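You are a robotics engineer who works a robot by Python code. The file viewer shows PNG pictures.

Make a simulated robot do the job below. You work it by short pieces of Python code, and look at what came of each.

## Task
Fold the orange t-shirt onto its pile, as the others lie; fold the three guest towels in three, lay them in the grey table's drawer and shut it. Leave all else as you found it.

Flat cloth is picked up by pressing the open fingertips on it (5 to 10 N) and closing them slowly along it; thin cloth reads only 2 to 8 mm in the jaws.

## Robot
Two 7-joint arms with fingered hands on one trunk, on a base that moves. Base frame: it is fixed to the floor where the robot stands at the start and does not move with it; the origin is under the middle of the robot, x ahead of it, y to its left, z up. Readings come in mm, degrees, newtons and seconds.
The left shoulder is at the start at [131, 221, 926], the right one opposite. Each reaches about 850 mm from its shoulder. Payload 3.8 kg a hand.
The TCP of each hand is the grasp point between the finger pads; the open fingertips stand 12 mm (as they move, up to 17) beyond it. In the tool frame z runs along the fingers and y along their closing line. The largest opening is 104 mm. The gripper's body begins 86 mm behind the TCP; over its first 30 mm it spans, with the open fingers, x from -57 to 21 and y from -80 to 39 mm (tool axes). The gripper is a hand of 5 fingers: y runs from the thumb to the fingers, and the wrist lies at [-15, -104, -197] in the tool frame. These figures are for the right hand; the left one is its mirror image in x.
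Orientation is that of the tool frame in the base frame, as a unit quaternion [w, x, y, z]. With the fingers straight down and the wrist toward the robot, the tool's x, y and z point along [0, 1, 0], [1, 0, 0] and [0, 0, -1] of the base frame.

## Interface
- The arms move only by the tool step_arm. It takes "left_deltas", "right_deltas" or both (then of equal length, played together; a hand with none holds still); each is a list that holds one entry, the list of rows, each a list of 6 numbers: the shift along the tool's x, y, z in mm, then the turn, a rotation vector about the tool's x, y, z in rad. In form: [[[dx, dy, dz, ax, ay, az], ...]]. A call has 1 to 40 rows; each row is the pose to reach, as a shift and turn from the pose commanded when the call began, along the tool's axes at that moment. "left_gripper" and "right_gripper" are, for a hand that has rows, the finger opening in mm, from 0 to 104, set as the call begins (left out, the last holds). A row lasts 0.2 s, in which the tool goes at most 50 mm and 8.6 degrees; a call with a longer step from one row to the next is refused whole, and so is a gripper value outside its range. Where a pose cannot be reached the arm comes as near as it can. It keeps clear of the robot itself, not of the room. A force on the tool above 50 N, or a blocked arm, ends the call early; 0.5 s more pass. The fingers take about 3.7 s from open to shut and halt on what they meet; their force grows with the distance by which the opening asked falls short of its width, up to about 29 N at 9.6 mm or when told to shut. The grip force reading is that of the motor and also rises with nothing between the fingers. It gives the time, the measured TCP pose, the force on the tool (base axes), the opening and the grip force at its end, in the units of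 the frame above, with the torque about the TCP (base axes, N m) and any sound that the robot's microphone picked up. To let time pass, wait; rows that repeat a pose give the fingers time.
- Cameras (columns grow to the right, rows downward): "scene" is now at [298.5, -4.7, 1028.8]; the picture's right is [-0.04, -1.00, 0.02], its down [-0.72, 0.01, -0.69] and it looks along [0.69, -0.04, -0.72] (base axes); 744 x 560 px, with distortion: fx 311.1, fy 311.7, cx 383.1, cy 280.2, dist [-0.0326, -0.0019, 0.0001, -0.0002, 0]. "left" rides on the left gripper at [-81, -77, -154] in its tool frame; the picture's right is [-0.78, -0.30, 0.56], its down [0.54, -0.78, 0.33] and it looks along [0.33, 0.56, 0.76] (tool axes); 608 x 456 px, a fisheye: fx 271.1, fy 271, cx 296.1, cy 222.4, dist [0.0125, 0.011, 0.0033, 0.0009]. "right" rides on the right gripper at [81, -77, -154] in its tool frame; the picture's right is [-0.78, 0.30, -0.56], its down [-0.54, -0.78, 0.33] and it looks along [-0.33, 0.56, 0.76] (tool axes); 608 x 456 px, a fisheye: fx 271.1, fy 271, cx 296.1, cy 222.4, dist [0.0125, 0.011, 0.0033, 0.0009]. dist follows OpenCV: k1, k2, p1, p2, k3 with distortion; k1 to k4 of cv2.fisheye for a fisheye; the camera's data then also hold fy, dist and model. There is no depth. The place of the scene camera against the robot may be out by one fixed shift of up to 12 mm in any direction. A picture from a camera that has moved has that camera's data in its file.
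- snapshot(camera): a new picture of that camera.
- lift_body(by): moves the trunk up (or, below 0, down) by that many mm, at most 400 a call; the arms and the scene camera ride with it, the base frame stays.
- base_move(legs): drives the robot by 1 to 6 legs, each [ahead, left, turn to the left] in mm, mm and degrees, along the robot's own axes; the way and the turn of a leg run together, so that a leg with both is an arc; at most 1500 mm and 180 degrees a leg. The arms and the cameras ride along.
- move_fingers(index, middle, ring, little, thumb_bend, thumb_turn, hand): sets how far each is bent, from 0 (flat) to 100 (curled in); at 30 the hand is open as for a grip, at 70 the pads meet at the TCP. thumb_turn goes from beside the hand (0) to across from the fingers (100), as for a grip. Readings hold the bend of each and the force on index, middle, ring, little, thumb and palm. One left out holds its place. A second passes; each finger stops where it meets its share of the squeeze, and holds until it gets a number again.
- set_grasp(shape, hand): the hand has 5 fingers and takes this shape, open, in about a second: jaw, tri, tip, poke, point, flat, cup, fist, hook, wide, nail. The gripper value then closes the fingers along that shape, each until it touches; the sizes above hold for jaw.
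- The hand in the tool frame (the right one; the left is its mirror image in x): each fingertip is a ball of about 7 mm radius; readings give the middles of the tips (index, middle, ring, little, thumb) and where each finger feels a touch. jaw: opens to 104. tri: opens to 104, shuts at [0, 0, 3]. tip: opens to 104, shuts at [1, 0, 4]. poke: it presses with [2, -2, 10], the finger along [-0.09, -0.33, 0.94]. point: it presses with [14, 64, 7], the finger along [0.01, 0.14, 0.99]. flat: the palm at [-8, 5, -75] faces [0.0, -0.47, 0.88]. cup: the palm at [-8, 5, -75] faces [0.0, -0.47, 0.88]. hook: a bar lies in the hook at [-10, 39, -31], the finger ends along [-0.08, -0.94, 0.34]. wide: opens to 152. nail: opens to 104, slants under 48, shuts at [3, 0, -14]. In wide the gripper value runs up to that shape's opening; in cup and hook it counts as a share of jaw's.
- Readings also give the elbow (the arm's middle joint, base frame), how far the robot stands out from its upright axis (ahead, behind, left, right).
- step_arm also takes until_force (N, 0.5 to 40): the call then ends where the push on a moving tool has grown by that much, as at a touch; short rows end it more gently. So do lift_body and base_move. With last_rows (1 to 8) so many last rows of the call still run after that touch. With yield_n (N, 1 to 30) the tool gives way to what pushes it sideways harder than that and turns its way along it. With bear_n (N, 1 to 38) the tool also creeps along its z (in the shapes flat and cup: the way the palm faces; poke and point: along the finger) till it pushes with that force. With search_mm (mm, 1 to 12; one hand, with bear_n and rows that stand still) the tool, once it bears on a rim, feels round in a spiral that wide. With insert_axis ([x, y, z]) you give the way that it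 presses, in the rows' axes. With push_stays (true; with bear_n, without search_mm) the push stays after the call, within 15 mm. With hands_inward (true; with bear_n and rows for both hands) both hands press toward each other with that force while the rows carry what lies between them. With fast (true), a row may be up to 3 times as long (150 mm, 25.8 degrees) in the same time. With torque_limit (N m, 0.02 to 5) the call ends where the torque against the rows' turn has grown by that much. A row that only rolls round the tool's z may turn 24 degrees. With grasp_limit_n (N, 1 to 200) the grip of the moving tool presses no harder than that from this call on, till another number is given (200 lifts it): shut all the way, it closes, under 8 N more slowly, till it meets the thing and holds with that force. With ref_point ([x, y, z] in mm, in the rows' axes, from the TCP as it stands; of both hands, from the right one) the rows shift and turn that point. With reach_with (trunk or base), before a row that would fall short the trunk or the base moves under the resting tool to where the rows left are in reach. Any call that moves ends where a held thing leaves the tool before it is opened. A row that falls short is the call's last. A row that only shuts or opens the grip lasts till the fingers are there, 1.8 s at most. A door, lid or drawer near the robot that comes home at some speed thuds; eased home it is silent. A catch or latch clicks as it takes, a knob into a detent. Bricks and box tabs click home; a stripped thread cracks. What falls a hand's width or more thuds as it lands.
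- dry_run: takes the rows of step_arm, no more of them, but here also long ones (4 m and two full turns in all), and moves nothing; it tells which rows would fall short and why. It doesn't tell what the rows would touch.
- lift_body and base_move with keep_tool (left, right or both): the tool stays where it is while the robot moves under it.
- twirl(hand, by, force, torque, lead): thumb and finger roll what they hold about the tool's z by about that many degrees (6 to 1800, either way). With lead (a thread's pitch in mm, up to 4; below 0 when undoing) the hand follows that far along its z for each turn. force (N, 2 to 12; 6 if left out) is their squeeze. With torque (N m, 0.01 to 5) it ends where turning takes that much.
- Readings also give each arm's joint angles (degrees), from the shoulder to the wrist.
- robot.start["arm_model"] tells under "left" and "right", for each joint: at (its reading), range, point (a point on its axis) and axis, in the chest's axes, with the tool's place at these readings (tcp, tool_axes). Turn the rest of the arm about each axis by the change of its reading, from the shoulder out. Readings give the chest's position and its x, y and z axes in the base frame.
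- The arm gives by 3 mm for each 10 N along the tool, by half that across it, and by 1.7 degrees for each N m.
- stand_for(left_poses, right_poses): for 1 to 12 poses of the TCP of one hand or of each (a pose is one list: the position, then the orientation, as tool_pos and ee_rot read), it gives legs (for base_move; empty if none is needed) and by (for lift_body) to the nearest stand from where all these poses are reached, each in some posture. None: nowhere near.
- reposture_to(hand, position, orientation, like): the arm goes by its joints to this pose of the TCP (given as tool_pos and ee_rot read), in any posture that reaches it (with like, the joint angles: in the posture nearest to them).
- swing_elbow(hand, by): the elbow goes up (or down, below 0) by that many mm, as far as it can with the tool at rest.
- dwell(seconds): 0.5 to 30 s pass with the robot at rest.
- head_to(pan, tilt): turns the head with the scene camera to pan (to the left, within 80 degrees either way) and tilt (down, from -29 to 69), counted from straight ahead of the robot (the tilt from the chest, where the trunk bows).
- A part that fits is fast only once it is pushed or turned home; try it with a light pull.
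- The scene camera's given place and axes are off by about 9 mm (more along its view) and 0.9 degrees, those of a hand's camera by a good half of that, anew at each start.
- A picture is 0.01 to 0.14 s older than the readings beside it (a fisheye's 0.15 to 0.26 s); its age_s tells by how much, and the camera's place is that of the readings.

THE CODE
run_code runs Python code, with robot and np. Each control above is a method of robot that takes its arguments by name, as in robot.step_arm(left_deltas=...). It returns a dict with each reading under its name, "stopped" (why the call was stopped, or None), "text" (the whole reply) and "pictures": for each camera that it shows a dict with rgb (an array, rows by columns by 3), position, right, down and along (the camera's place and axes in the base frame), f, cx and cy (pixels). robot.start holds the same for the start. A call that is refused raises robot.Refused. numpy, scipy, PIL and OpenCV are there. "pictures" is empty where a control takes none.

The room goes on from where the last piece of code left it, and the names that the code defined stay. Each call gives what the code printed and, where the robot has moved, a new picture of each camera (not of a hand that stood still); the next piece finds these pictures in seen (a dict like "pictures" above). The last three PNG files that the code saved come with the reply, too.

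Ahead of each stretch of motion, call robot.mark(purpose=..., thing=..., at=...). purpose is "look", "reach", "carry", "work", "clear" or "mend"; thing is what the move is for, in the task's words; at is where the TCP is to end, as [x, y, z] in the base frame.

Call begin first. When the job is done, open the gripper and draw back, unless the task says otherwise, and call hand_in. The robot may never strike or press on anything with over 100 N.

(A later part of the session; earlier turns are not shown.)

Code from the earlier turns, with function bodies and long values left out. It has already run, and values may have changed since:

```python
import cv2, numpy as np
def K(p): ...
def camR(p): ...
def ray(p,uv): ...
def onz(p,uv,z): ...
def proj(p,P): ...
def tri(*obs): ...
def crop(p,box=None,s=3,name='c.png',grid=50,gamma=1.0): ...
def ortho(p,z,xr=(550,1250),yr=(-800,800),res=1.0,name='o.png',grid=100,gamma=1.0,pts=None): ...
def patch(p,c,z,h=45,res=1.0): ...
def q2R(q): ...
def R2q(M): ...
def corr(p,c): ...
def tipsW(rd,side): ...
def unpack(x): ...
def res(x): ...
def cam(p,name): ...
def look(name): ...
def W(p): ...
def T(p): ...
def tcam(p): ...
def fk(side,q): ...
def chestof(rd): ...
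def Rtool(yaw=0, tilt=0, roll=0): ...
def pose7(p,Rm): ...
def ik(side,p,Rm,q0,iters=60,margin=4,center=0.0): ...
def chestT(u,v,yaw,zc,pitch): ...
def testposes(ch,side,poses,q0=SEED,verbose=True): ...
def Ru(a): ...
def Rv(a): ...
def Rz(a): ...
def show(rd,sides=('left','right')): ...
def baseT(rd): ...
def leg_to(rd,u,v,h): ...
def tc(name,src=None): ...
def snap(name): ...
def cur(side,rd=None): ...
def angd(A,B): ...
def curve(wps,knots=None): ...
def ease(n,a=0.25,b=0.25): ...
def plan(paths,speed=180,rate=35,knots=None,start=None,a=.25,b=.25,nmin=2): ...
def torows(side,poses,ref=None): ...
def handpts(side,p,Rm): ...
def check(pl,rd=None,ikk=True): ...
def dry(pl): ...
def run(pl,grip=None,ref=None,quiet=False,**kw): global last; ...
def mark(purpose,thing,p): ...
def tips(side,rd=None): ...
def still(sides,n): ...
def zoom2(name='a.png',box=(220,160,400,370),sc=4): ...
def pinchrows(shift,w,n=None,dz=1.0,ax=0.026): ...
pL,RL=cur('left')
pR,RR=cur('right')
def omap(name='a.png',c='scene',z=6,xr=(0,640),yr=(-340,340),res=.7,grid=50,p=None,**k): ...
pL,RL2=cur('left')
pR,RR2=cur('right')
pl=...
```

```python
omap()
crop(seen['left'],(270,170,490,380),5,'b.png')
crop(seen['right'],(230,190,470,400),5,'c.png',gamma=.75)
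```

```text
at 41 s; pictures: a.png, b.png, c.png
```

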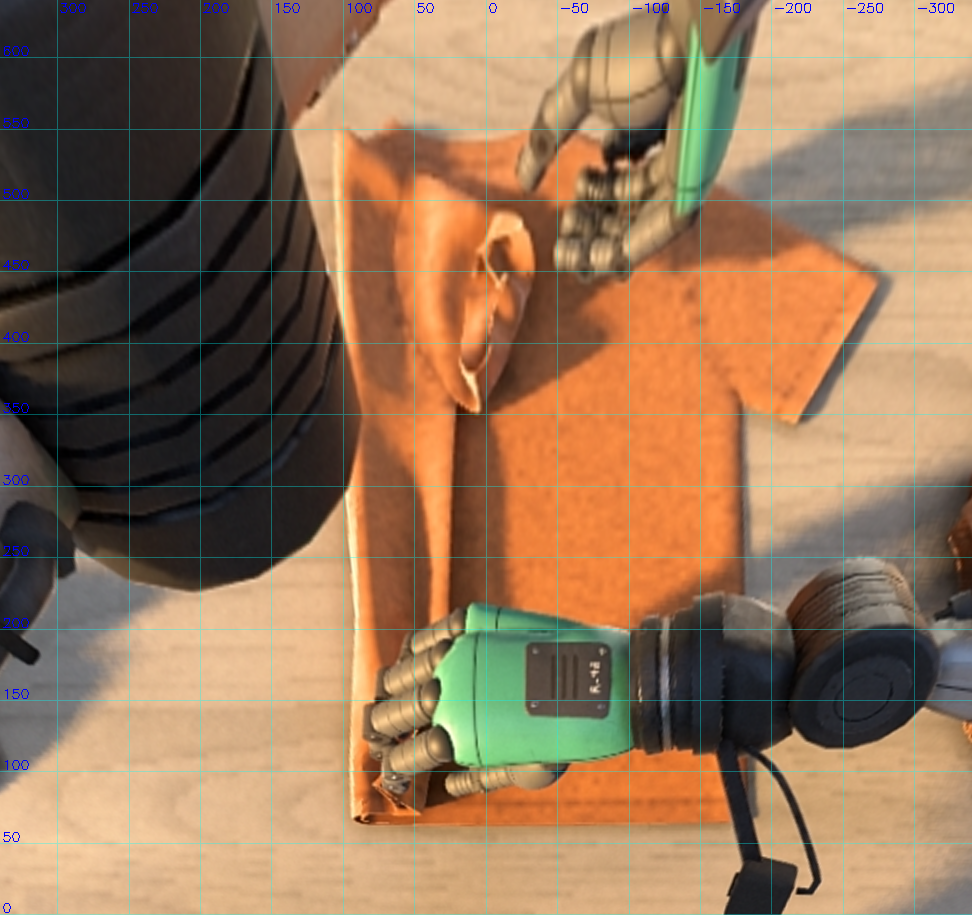

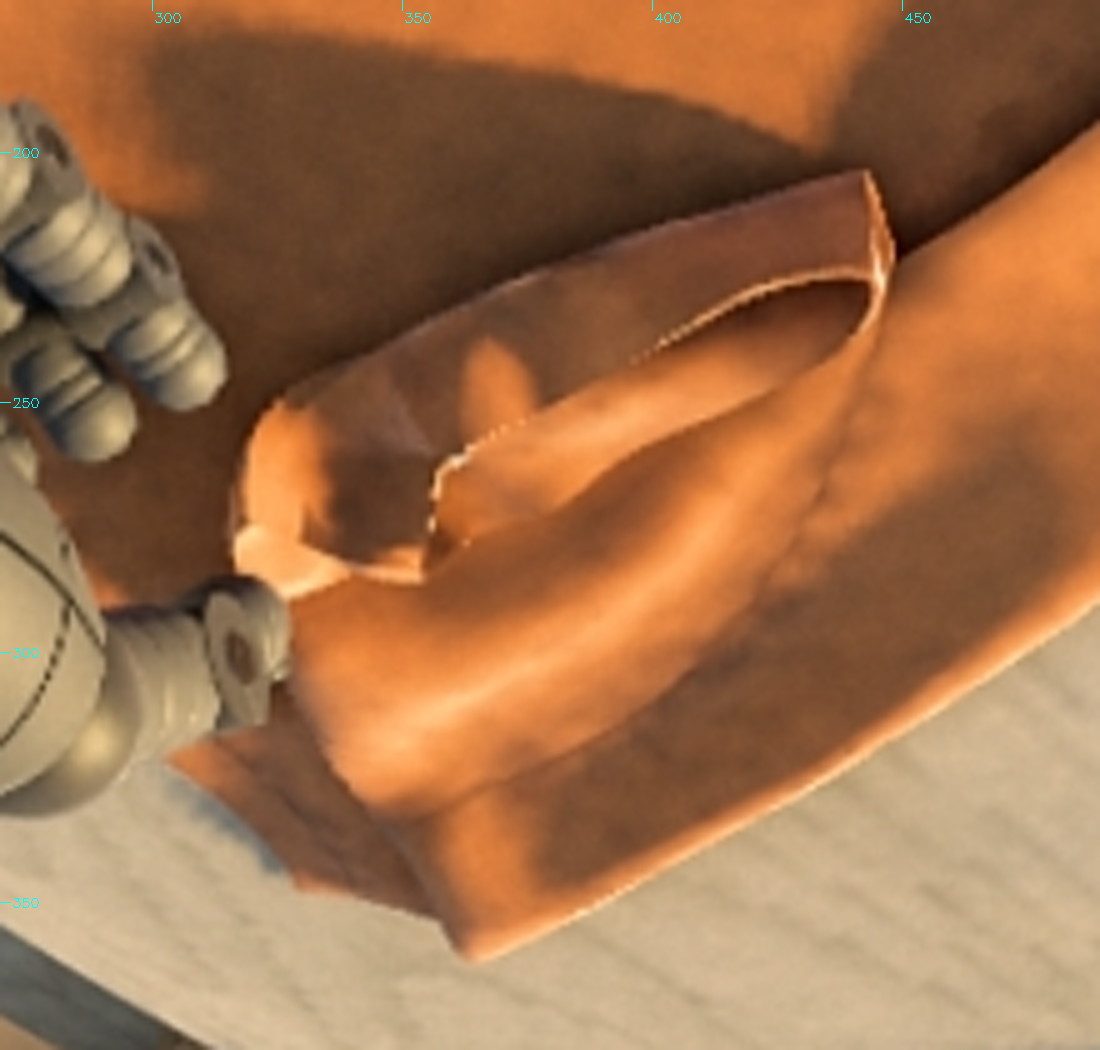

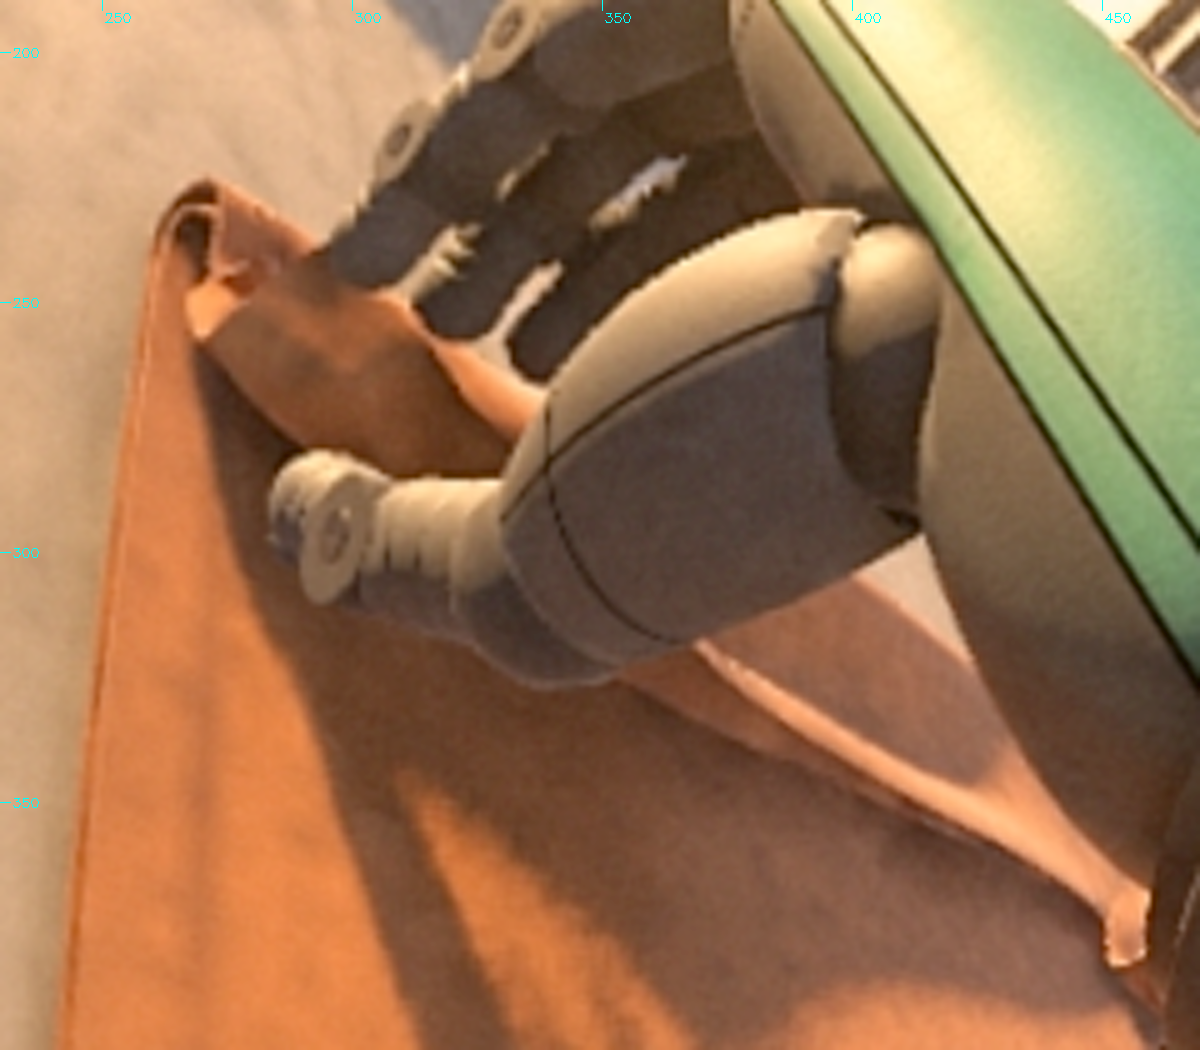

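```python
Rb=Rv(-14)@Rtool(-90,6)
pl=plan({'left':[((430,-5,66),Ru(22)@Rb),((425,26,50),Ru(4)@Rb),((425,24,29),Rb),((428,-20,25),Rb),((428,-66,26),Rb),((415,-80,55),Rb)],
         'right':[((84,26,27),Rtool(90,20)),((84,14,24),Rtool(90,8)),((84,0,23),Rtool(90,2)),((84,-22,23),Rtool(90,0)),((86,-40,28),Rtool(90,0)),((100,-70,55),Rtool(90,0))]},speed=110,rate=35,knots=[0,1.2,2.2,2.9,3.9,4.9,5.7])
check(pl);dry(pl)
mark("work","orange t-shirt, smooth left flap",pl['left'][-1][0])
run(pl)
```

```text
left rows 28 body zmin 29 ikerr 0 elbow zmin 174 qend [ 83  13 -63  65  86 -62 -54]
right rows 28 body zmin 40 ikerr 0 elbow zmin 196 qend [ 92  67 -85 142  96 -55 -20]
every row is in reach
left fingertips at the last pose, as now bent (base frame): [[1061.0, -61.0, 851.0], [1078.0, -63.0, 855.0], [1093.0, -63.0, 863.0], [1105.0, -65.0, 879.0], [1071.0, -21.0, 850.0]]
right fingertips at the last pose, as now bent (base frame): [[750.0, 10.0, 851.0], [767.0, 10.0, 851.0], [783.0, 8.0, 854.0], [799.0, 9.0, 867.0], [753.0, -31.0, 852.0]]
t 47.1 stopped None base [445.4, 79.0, -4.0] trunk [-162.0, 295.0] chest [-179.2   -1.8  285.4] pitch 13.0 out [670.0, 370.0, 340.0, 540.0]
  left [414.9 -80.4  55.4] F [-0.3  0.2  0.1] w 26.2 g 0.0 ff [0.0, 0.1, 0.1, 0.0, 0.1, 0.0] q [ 85  14 -66  66  88 -61 -53] elb [140 261 197]
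  right [100.1 -70.7  55.7] F [-0.3 -0.   0.1] w 25.6 g 0.2 ff [0.0, 0.1, 0.0, 0.0, 0.0, 0.0] q [ 92  68 -84 142  96 -55 -20] elb [  -5 -482  252]
   left off [-0.1 -0.4  0.4] ang 0.3
   right off [ 0.1 -0.7  0.7] ang 0.2
["left joints allow a turn about the tool's z of: [40.0, -170.0]", "right joints allow a turn about the tool's z of: [0.0, -190.0]"]
at 47 s; pictures: scene, right, left
```

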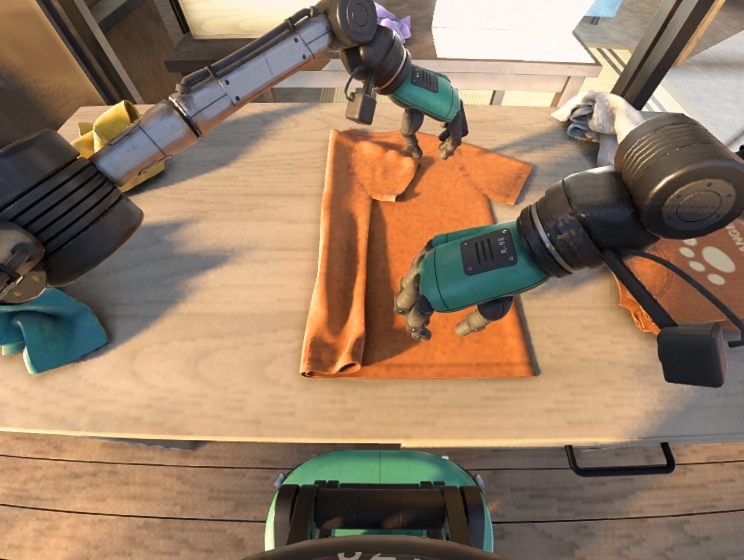

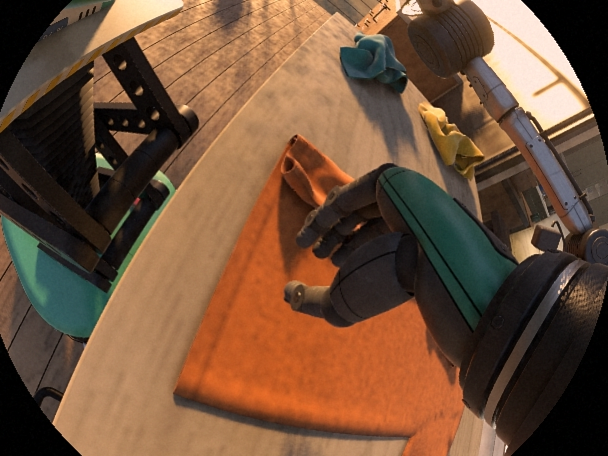

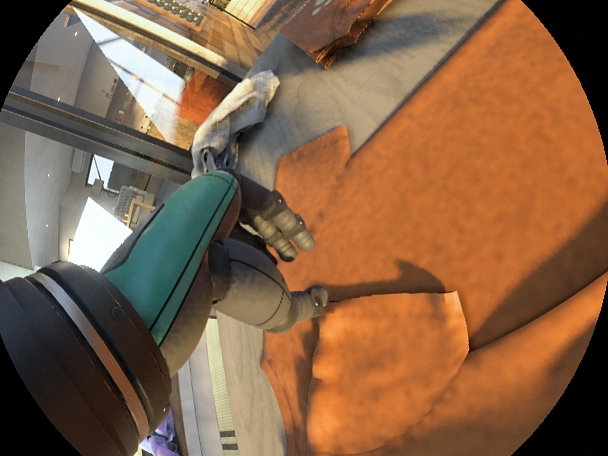

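```python
omap(z=4)
S6,L6,R6=tc('scene'),tc('left'),tc('right')
print('hemR',onz(S6,(535.5,375),3),onz(R6,(174.5,394),3))
print('sleeve tip',onz(S6,(532,167),3),onz(L6,(279,157),3),'bottom',onz(S6,(514,205),3),onz(L6,(347,126),3))
crop(seen['scene'],(280,110,560,390),3.5,'b.png')
```

```text
hemR [[  67. -185.    3.]] [[  65.1 -186.1    3. ]]
sleeve tip [[ 444.3 -276.     3. ]] [[ 449.2 -290.2    3. ]] bottom [[ 346.3 -220.2    3. ]] [[ 347.6 -223.3    3. ]]
at 47 s; pictures: a.png, b.png
```

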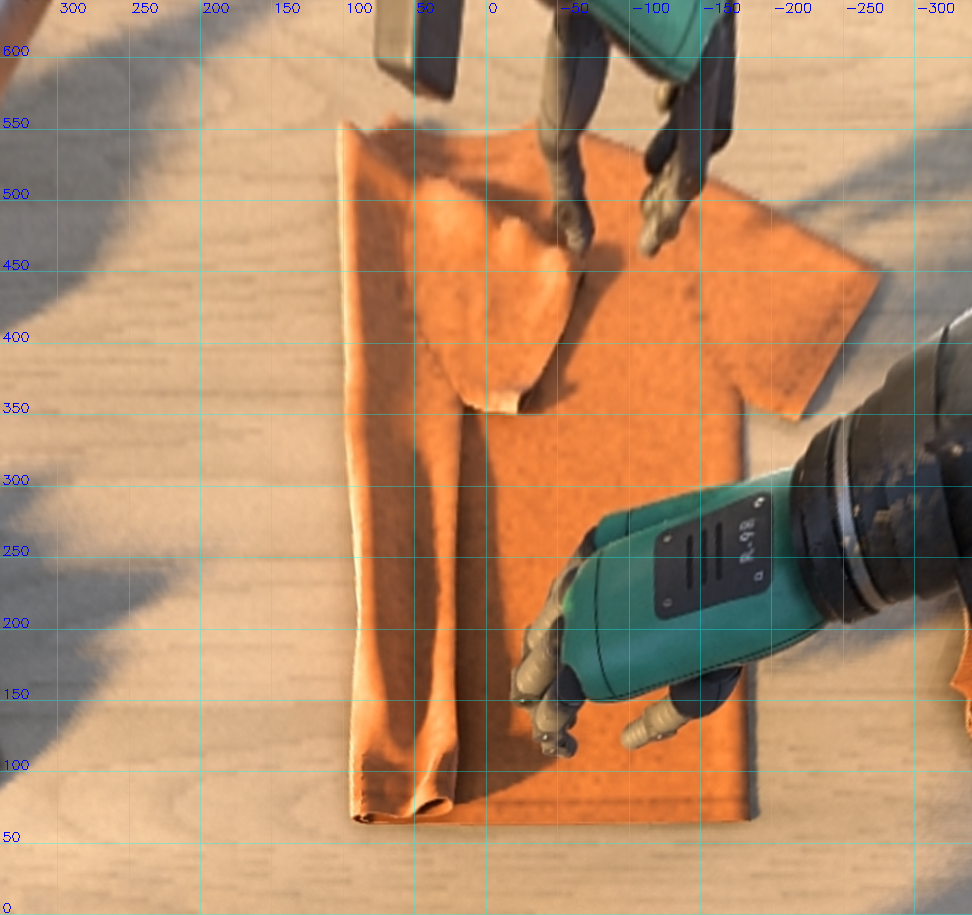

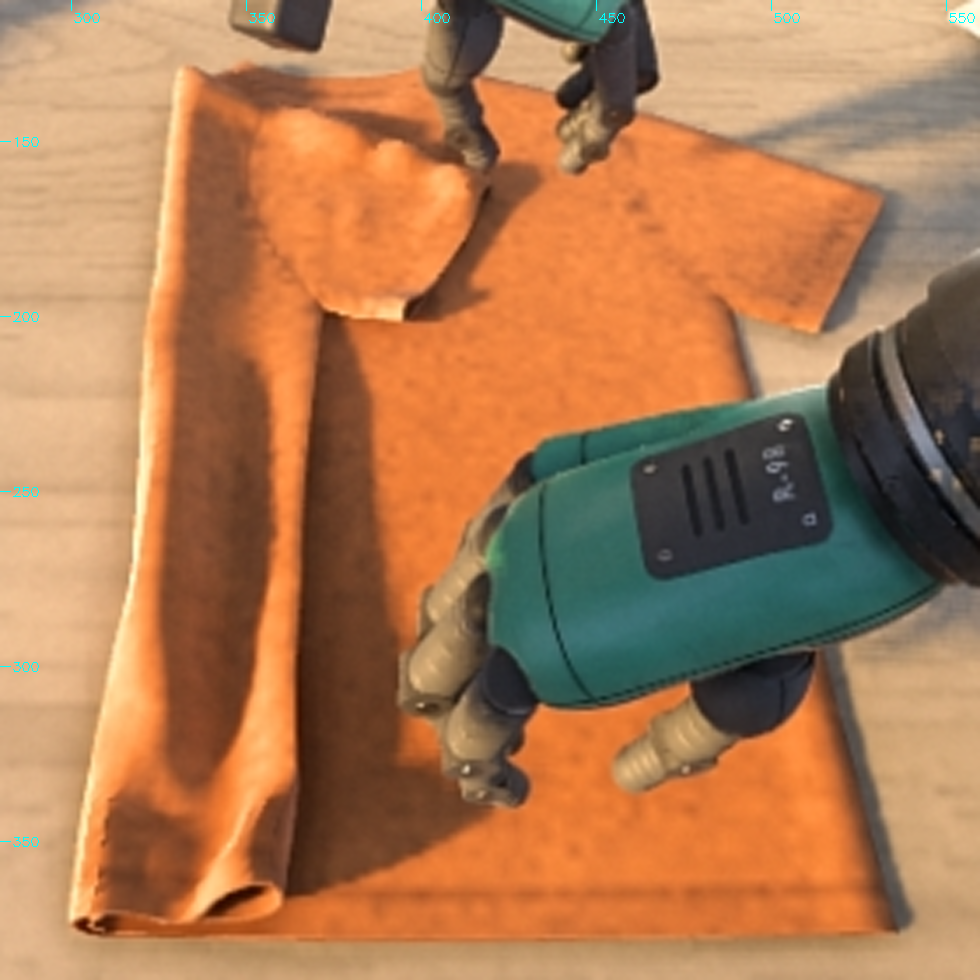

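```python
RfR=Rv(-22)@Rtool(90,3.5)
RnL=Rtool(-90,-1.5)
pl=plan({'left':[((345,-30,80),Rv(-9)@Rtool(-90)),((230,-45,80),Rv(-3)@Rtool(-90)),((105,-130,50),RnL),((84,-155,17),RnL)],
         'right':[((150,-205,95),Rv(-5)@Rtool(90)),((285,-245,95),Rv(-14)@Rtool(90)),((425,-242,55),RfR),((441,-240,19),RfR)]},speed=220,rate=35,knots=[0,1.2,2.3,3.5,4.0],a=.2,b=.35)
check(pl);dry(pl)
mark("reach","orange t-shirt, right sleeve and hem corner",(441,-240,15))
run(pl,grip={'left':36,'right':38})
last=robot.step_arm(**still(('left','right'),5),bear_n=7);show(last)
print(tips('left'),tips('right'),last['left_moment'],last['right_moment'])
```

```text
left rows 18 body zmin 65 ikerr 0 elbow zmin 162 qend [ 79  15 -83 119  64 -66  10]
right rows 18 body zmin 61 ikerr 0 elbow zmin 226 qend [ 87  50 -78  68 119 -59 -92]
every row is in reach
left fingertips at the last pose, as now bent (base frame): [[725.0, -113.0, 813.0], [742.0, -114.0, 813.0], [759.0, -115.0, 817.0], [774.0, -119.0, 829.0], [734.0, -72.0, 815.0]]
right fingertips at the last pose, as now bent (base frame): [[1080.0, -182.0, 815.0], [1096.0, -182.0, 822.0], [1109.0, -184.0, 830.0], [1119.0, -184.0, 849.0], [1083.0, -223.0, 816.0]]
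t 51.2 stopped None base [445.4, 79.0, -4.0] trunk [-162.0, 295.0] chest [-179.3   -1.9  285.8] pitch 13.0 out [700.0, 370.0, 330.0, 490.0]
  left [  84.2 -155.1   17.8] F [-0.1 -0.  -0.1] w 35.0 g 0.0 ff [0.0, 0.0, 0.1, 0.1, 0.1, 0.0] q [ 79  15 -82 118  64 -67  10] elb [126 268 163]
  right [ 440.7 -240.    20.8] F [-0.5 -0.   0.3] w 35.5 g 0.0 ff [0.1, 0.0, 0.1, 0.0, 0.1, 0.0] q [ 88  50 -78  69 119 -59 -92] elb [  63 -428  228]
   left off [ 0.2 -0.1  0.8] ang 0.2
   right off [-0.3 -0.   1.8] ang 0.4
["left joints allow a turn about the tool's z of: [140.0, -90.0]", "right joints allow a turn about the tool's z of: [40.0, -100.0]"]
t 52.5 stopped None base [445.4, 79.0, -4.0] trunk [-162.0, 295.0] chest [-180.6   -1.7  285.8] pitch 12.9 out [700.0, 370.0, 330.0, 480.0]
  left [  84.1 -155.3   15.7] F [0.3 0.2 7.6] w 36.3 g 0.1 ff [0.0, 0.0, 0.0, 0.1, 0.1, 0.0] q [ 78  16 -82 118  63 -66  10] elb [124 269 160]
  right [ 444.9 -239.5   12.8] F [-1.9 -0.2  5.1] w 35.9 g 0.1 ff [0.1, 0.0, 0.1, 0.1, 2.1, 0.0] q [ 87  48 -78  66 119 -59 -93] elb [  66 -424  224]
[[  78.5 -180.7   11.1]
 [  95.4 -180.1   11.2]
 [ 112.7 -180.1   14.8]
 [ 127.8 -182.5   27.8]
 [  84.2 -129.4   12.9]] [[ 439.3 -213.4    8.4]
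 [ 456.1 -213.6   15.2]
 [ 469.8 -213.4   23.7]
 [ 479.9 -212.4   41.4]
 [ 446.7 -266.6    8.6]] [-0.14, 0.0, 0.0] [-0.08, -0.04, -0.03]
at 53 s; pictures: scene, right, left
```

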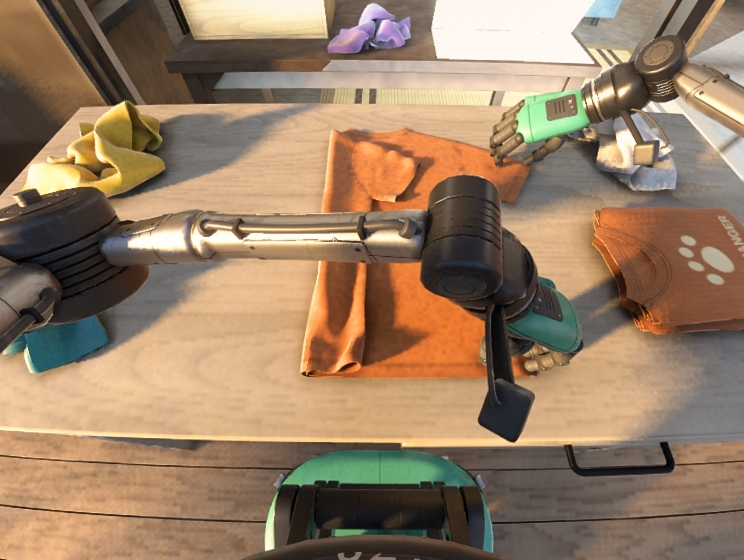

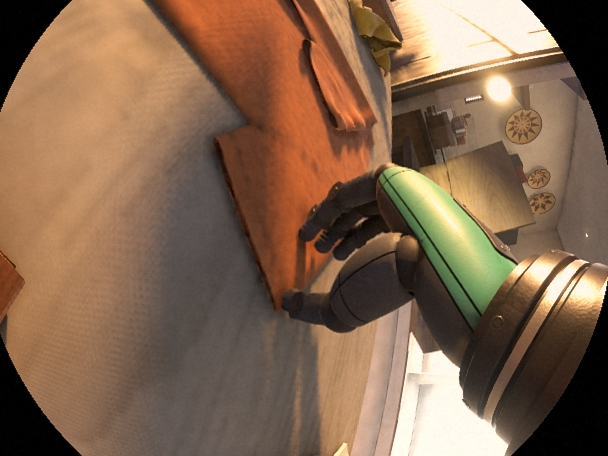

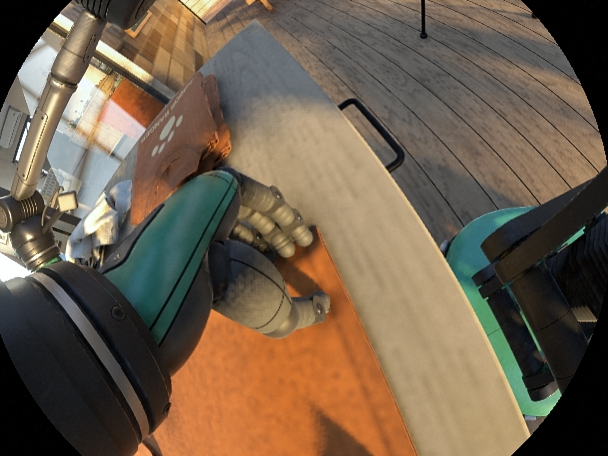

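```python
zoom2()
```

```text
at 53 s; pictures: a.png
```

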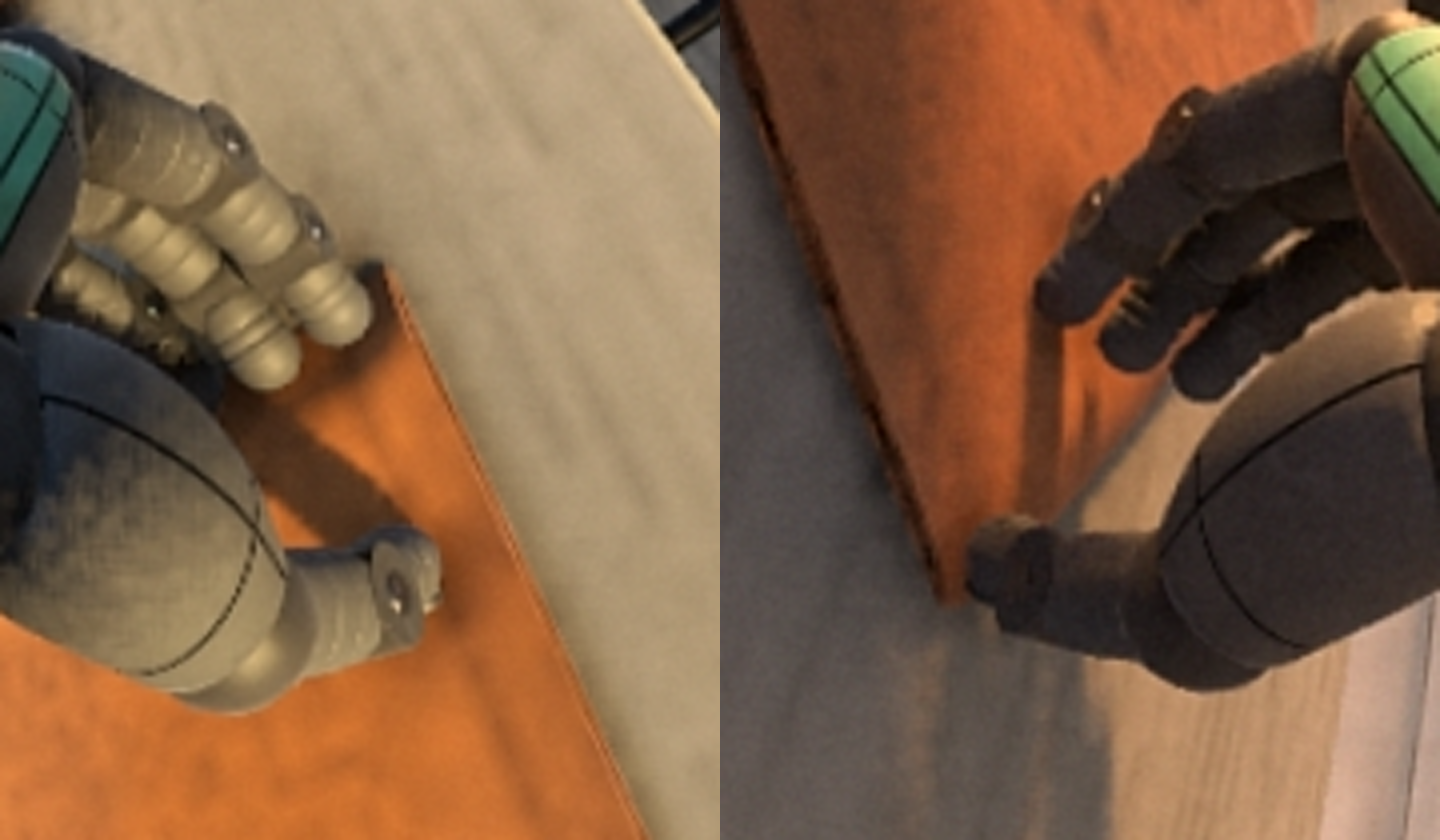

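```python
mark("work","orange t-shirt, fold right side in",(444,44,38))
last=robot.step_arm(left_deltas=[pinchrows(-14,36,9,dz=.5,ax=-.005)],right_deltas=[pinchrows(14,36,9,dz=1,ax=.018)],left_gripper=0,right_gripper=0,bear_n=8);show(last)
pL,RL=cur('left');pR,RR=cur('right')
pl=plan({'right':[((444,-195,76),Ru(-7)@RR),((444,-105,122),Ru(-18)@RR)],
         'left':[((84,-133,36),Ru(-6)@RL),((84,-106,52),Ru(-18)@RL)]},speed=120,rate=25,knots=[0,1,2.3])
check(pl)
run(pl)
```

```text
t 54.8 stopped None base [445.4, 79.0, -4.0] trunk [-162.0, 295.0] chest [-180.9   -1.5  285.7] pitch 12.9 out [710.0, 370.0, 350.0, 480.0]
  left [  83.4 -141.3   16.2] F [-0.1 -0.8  6.4] w 0.0 g 28.8 ff [0.0, 0.1, 0.0, 0.0, 0.1, 0.0] q [ 78  19 -82 121  64 -66  10] elb [121 284 160]
  right [ 445.5 -223.6   13.9] F [-2.3  0.9  7.9] w 0.0 g 28.9 ff [0.0, 0.0, 0.1, 0.1, 0.0, 0.0] q [ 87  48 -78  68 117 -57 -90] elb [  69 -421  224]
right rows 11 body zmin 60 ikerr 0 elbow zmin 227 qend [107  32 -87  73  98 -67 -60]
left rows 11 body zmin 67 ikerr 0 elbow zmin 149 qend [ 70  38 -75 133  67 -48   0]
t 57.6 stopped None base [445.4, 79.0, -4.0] trunk [-162.0, 295.0] chest [-179.6   -1.9  285.9] pitch 13.0 out [710.0, 370.0, 440.0, 420.0]
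  right [ 444.7 -105.7  116.7] F [-0.6 -0.1  0.1] w 0.0 g 29.1 ff [0.1, 0.1, 0.0, 0.1, 0.0, 0.0] q [106  32 -86  74  96 -68 -60] elb [ 122 -352  293]
  left [  85.3 -106.2   48.4] F [-0.3 -0.  -0.2] w 0.0 g 29.0 ff [0.0, 0.1, 0.0, 0.1, 0.0, 0.1] q [ 70  38 -75 133  67 -48   0] elb [ 73 374 148]
   right off [ 0.7 -0.7 -5.3] ang 0.5
   left off [ 1.3 -0.2 -3.6] ang 0.2
["left joints allow a turn about the tool's z of: [190.0, -90.0]", "right joints allow a turn about the tool's z of: [220.0, -60.0]"]
at 58 s; pictures: scene, right, left
```

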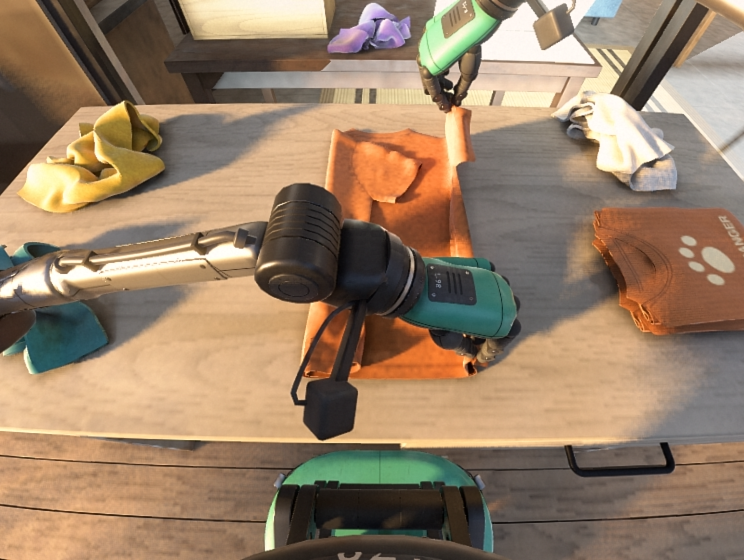

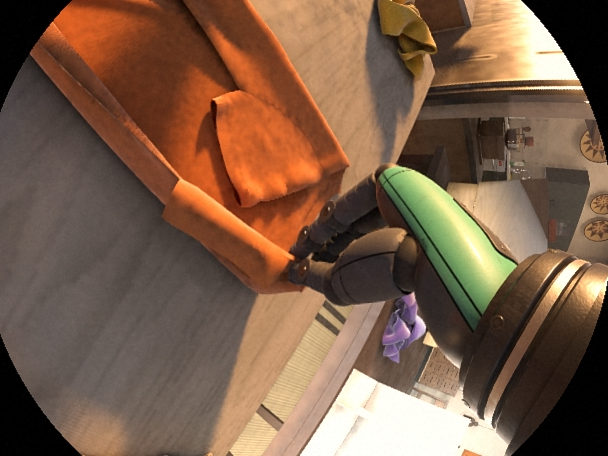

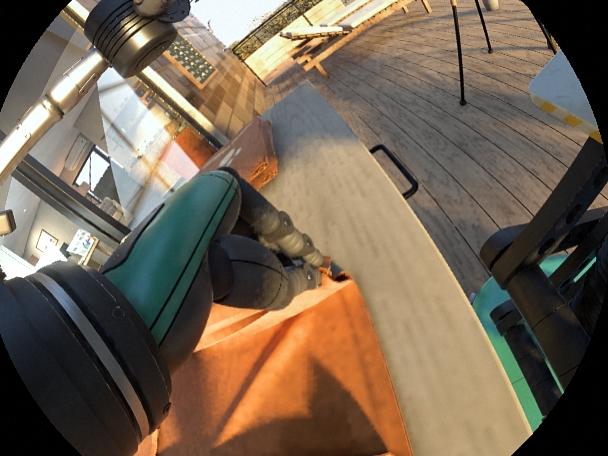

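```python
pl=plan({'right':[((444,-22,98),Ru(-30)@RR),((444,42,42),Ru(-40)@RR)],
         'left':[((84,-81,43),Ru(-29)@RL),((84,-61,30),Ru(-36)@RL)]},speed=120,rate=25,knots=[0,1,2])
check(pl);dry(pl)
run(pl)
omap(p=snap('scene'))
```

```text
right rows 10 body zmin 33 ikerr 0 elbow zmin 278 qend [104  -9 -98  40  85 -73 -54]
left rows 10 body zmin 32 ikerr 0 elbow zmin 145 qend [ 56  57 -74 135  95 -23 -42]
every row is in reach
left fingertips at the last pose, as now bent (base frame): [[731.0, -6.0, 829.0], [751.0, -4.0, 827.0], [766.0, -2.0, 829.0], [782.0, 4.0, 840.0], [739.0, 4.0, 822.0]]
right fingertips at the last pose, as now bent (base frame): [[1099.0, 80.0, 830.0], [1115.0, 78.0, 839.0], [1129.0, 84.0, 848.0], [1140.0, 95.0, 861.0], [1103.0, 72.0, 841.0]]
t 61.2 stopped None base [445.4, 79.0, -4.0] trunk [-162.0, 295.0] chest [-179.7   -1.8  286.4] pitch 13.0 out [700.0, 370.0, 510.0, 330.0]
  right [442.3  42.4  40.9] F [-1.  -0.2  0.1] w 0.0 g 29.1 ff [0.0, 0.1, 0.0, 0.0, 0.1, 0.1] q [103  -8 -96  41  82 -74 -54] elb [ 143 -154  274]
  left [ 82.9 -60.3  30.8] F [0.  0.  0.1] w 0.0 g 29.4 ff [0.1, 0.1, 0.1, 0.1, 0.0, 0.1] q [ 56  57 -74 136  94 -23 -41] elb [-11 449 150]
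   right off [-1.7  0.4 -1.1] ang 0.4
   left off [-1.1  0.7  0.8] ang 0.3
["left joints allow a turn about the tool's z of: [230.0, 0.0]", "right joints allow a turn about the tool's z of: [130.0, -10.0]"]
at 61 s; pictures: scene, right, left, a.png
```

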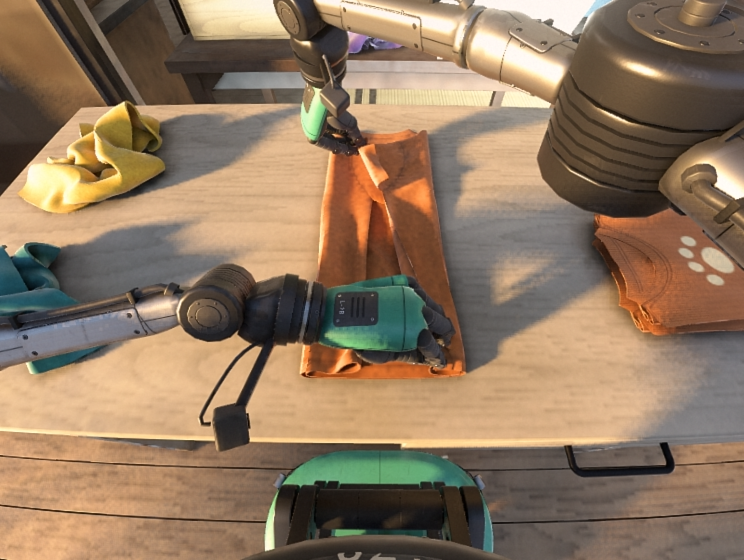

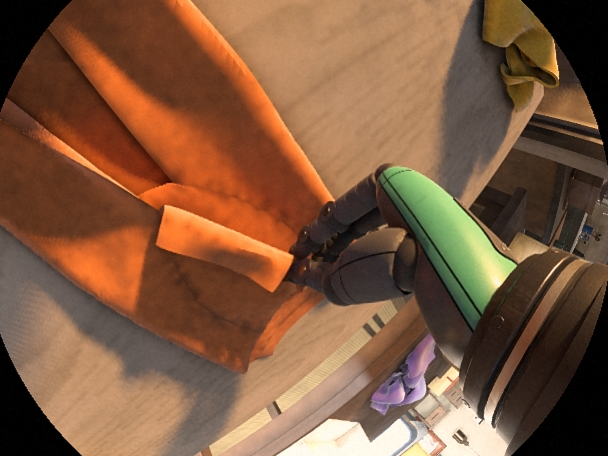

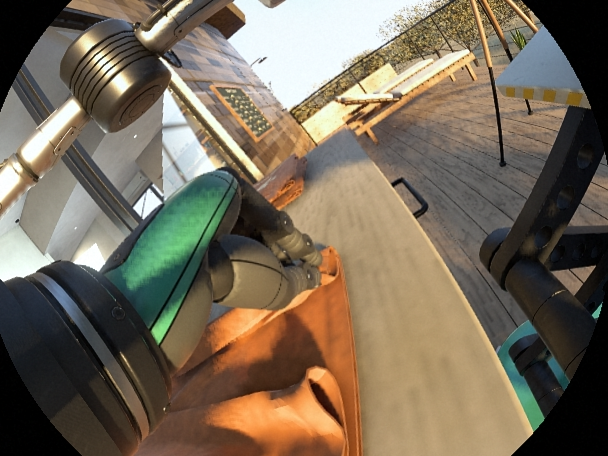

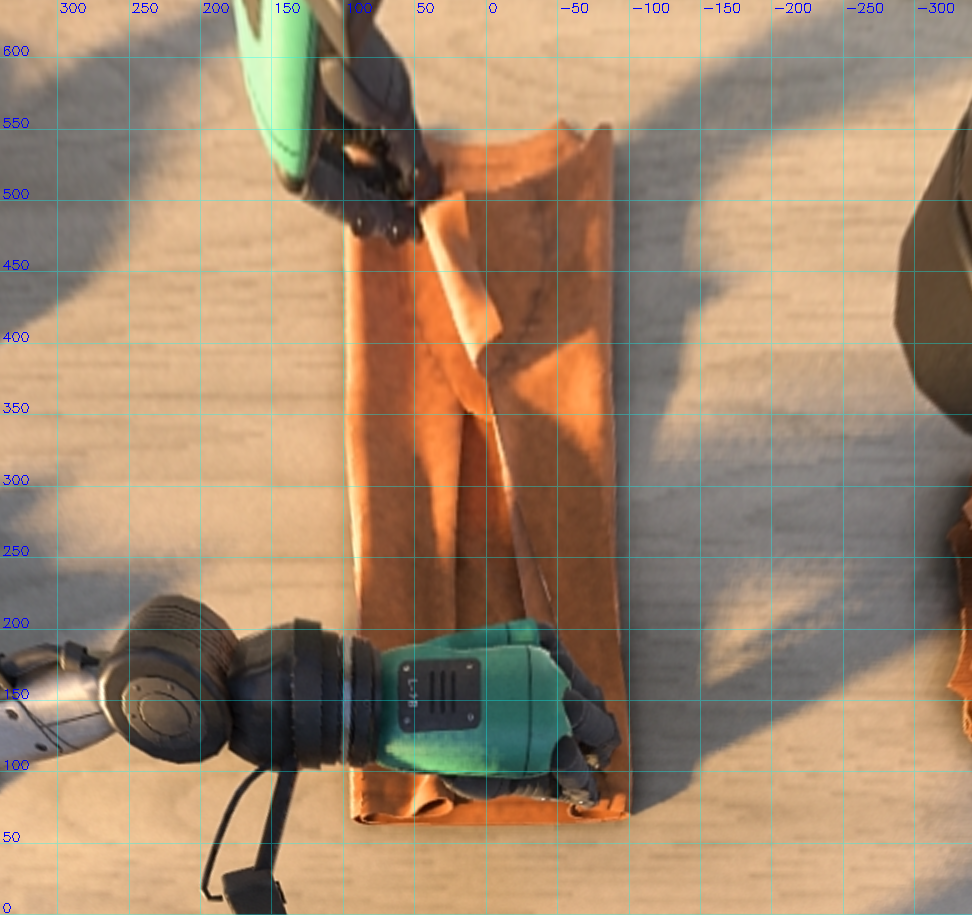

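```python
Rb=Rv(-16)@Rtool(90,5)
pl=plan({'right':[((441,43,47),Ru(-36)@RR),((432,28,46),Ru(-12)@Rb),((428,24,35),Rb),((428,70,32),Rb),((428,112,33),Rb),((435,122,62),Rb)],
         'left':[((84,-58,31),Ru(-35)@RL),((84,-38,29),Rtool(-90,26)),((84,-24,25),Rtool(-90,14)),((84,-10,25),Rtool(-90,2)),((86,8,33),Rtool(-90,-10)),((105,40,62),Rtool(-88,-8))]},speed=110,rate=35,knots=[0,1,2.3,3,3.9,4.7,5.5],a=.3)
check(pl);dry(pl)
mark("clear","orange t-shirt, let go and smooth right flap",pl['right'][-1][0])
run(pl,grip={'right':44,'left':26})
omap(p=snap('scene'))
```

```text
right rows 22 body zmin 33 ikerr 0 elbow zmin 215 qend [ 94   4 -78  51  99 -54 -57]
left rows 22 body zmin 33 ikerr 0 elbow zmin 150 qend [ 82  53 -71 138  86 -72  -5]
every row is in reach
left fingertips at the last pose, as now bent (base frame): [[760.0, 94.0, 855.0], [780.0, 98.0, 856.0], [795.0, 99.0, 859.0], [810.0, 95.0, 872.0], [768.0, 107.0, 858.0]]
right fingertips at the last pose, as now bent (base frame): [[1097.0, 166.0, 855.0], [1113.0, 159.0, 859.0], [1128.0, 157.0, 869.0], [1140.0, 157.0, 885.0], [1101.0, 153.0, 857.0]]
t 66.0 stopped None base [445.4, 79.0, -4.0] trunk [-162.0, 295.0] chest [-179.5   -1.7  285.6] pitch 13.0 out [700.0, 370.0, 500.0, 330.0]
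  right [435.7 121.8  61.9] F [-0.4  0.1  0.1] w 43.7 g 0.1 ff [0.1, 0.0, 0.0, 0.0, 0.1, 0.0] q [ 94   4 -78  51  98 -55 -57] elb [ 149 -214  236]
  left [105.   39.7  61.5] F [-0.   0.1  0.2] w 26.4 g 0.1 ff [0.0, 0.1, 0.0, 0.0, 0.1, 0.1] q [ 82  53 -72 138  86 -71  -5] elb [ 51 434 216]
   right off [ 0.7 -0.2 -0.1] ang 0.3
   left off [ 0.  -0.3 -0.5] ang 0.5
["left joints allow a turn about the tool's z of: [190.0, -10.0]", "right joints allow a turn about the tool's z of: [140.0, -20.0]"]
at 66 s; pictures: scene, right, left, a.png
```

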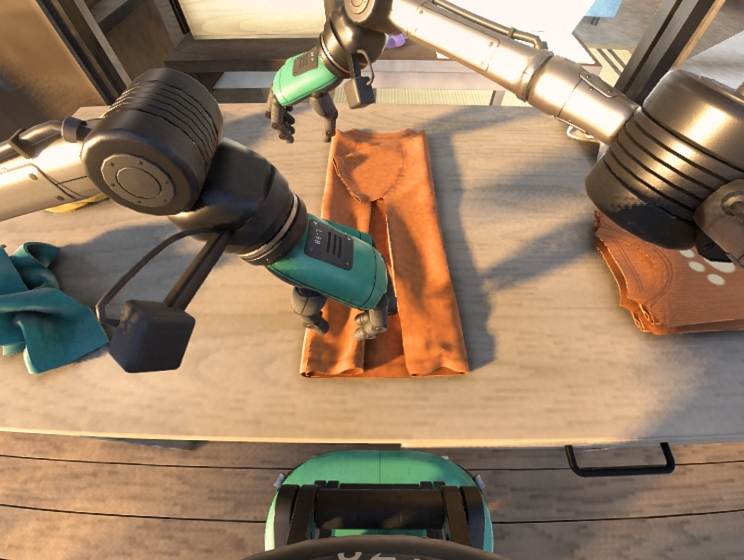

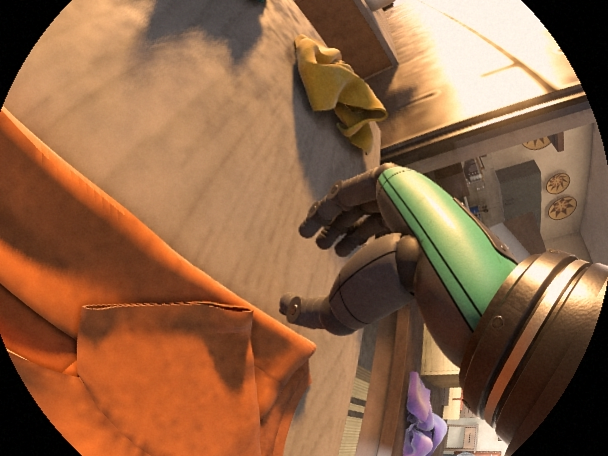

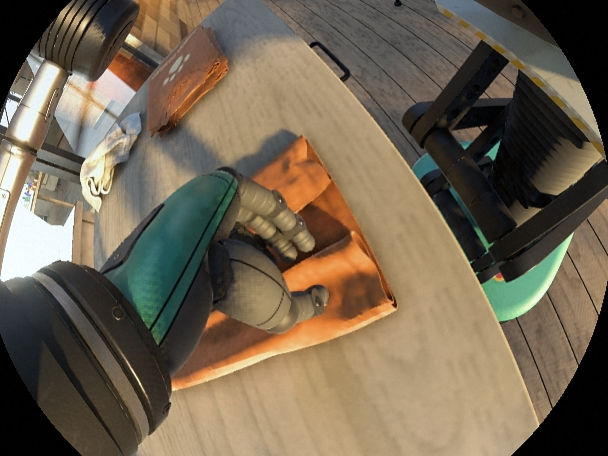

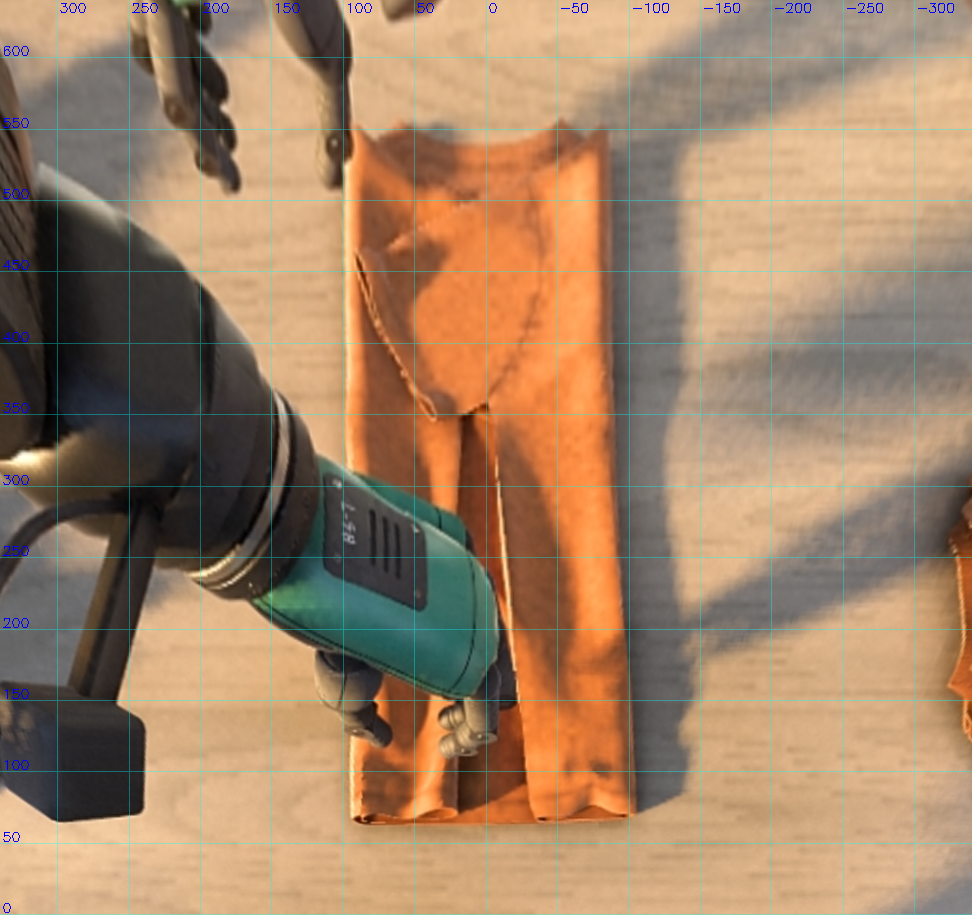

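```python
S7,L7,R7=tc('scene'),tc('left'),tc('right')
omap(z=8,xr=(420,600),yr=(-130,130),res=.25,grid=20)
print(tri((S7,(336.5,129)),(R7,(314,349))))
RsL=Rtool(-22,0,-4);RsR=Rtool(22,0,4)
np.set_printoptions(precision=2);print(RsL[:,2],RsR[:,2]);np.set_printoptions(precision=1)
pl=plan({'right':[((450,20,85),Rv(-10)@Rtool(65)),((485,-55,75),Rtool(32,0,3)),((505,-70,48),RsR),((506,-71,28),RsR)],
         'left':[((190,125,95),Rtool(-70)),((360,140,95),Rtool(-42,0,-3)),((495,88,52),RsL),((506,83,28),RsL)]},speed=220,rate=35,knots=[0,1.2,2.3,3.5,4.0],a=.2,b=.35)
check(pl);dry(pl)
```

```text
(array([507.6,  84. ,  32.2]), [1.0, 1.0])
[-0.03 -0.06 -1.  ] [-0.03  0.06 -1.  ]
right rows 25 body zmin 74 ikerr 0 elbow zmin 236 qend [ 97  22 -88  58  78 -50  18]
left rows 25 body zmin 74 ikerr 0 elbow zmin 215 qend [ 88  24 -73  60  68 -56  15]
every row is in reach
left fingertips at the last pose, as now bent (base frame): [[1186.0, 103.0, 825.0], [1193.0, 118.0, 823.0], [1202.0, 133.0, 826.0], [1210.0, 147.0, 837.0], [1152.0, 126.0, 825.0]]
right fingertips at the last pose, as now bent (base frame): [[1185.0, -23.0, 823.0], [1190.0, -39.0, 822.0], [1196.0, -55.0, 825.0], [1202.0, -70.0, 836.0], [1131.0, -47.0, 824.0]]
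at 66 s; pictures: scene, a.png
```

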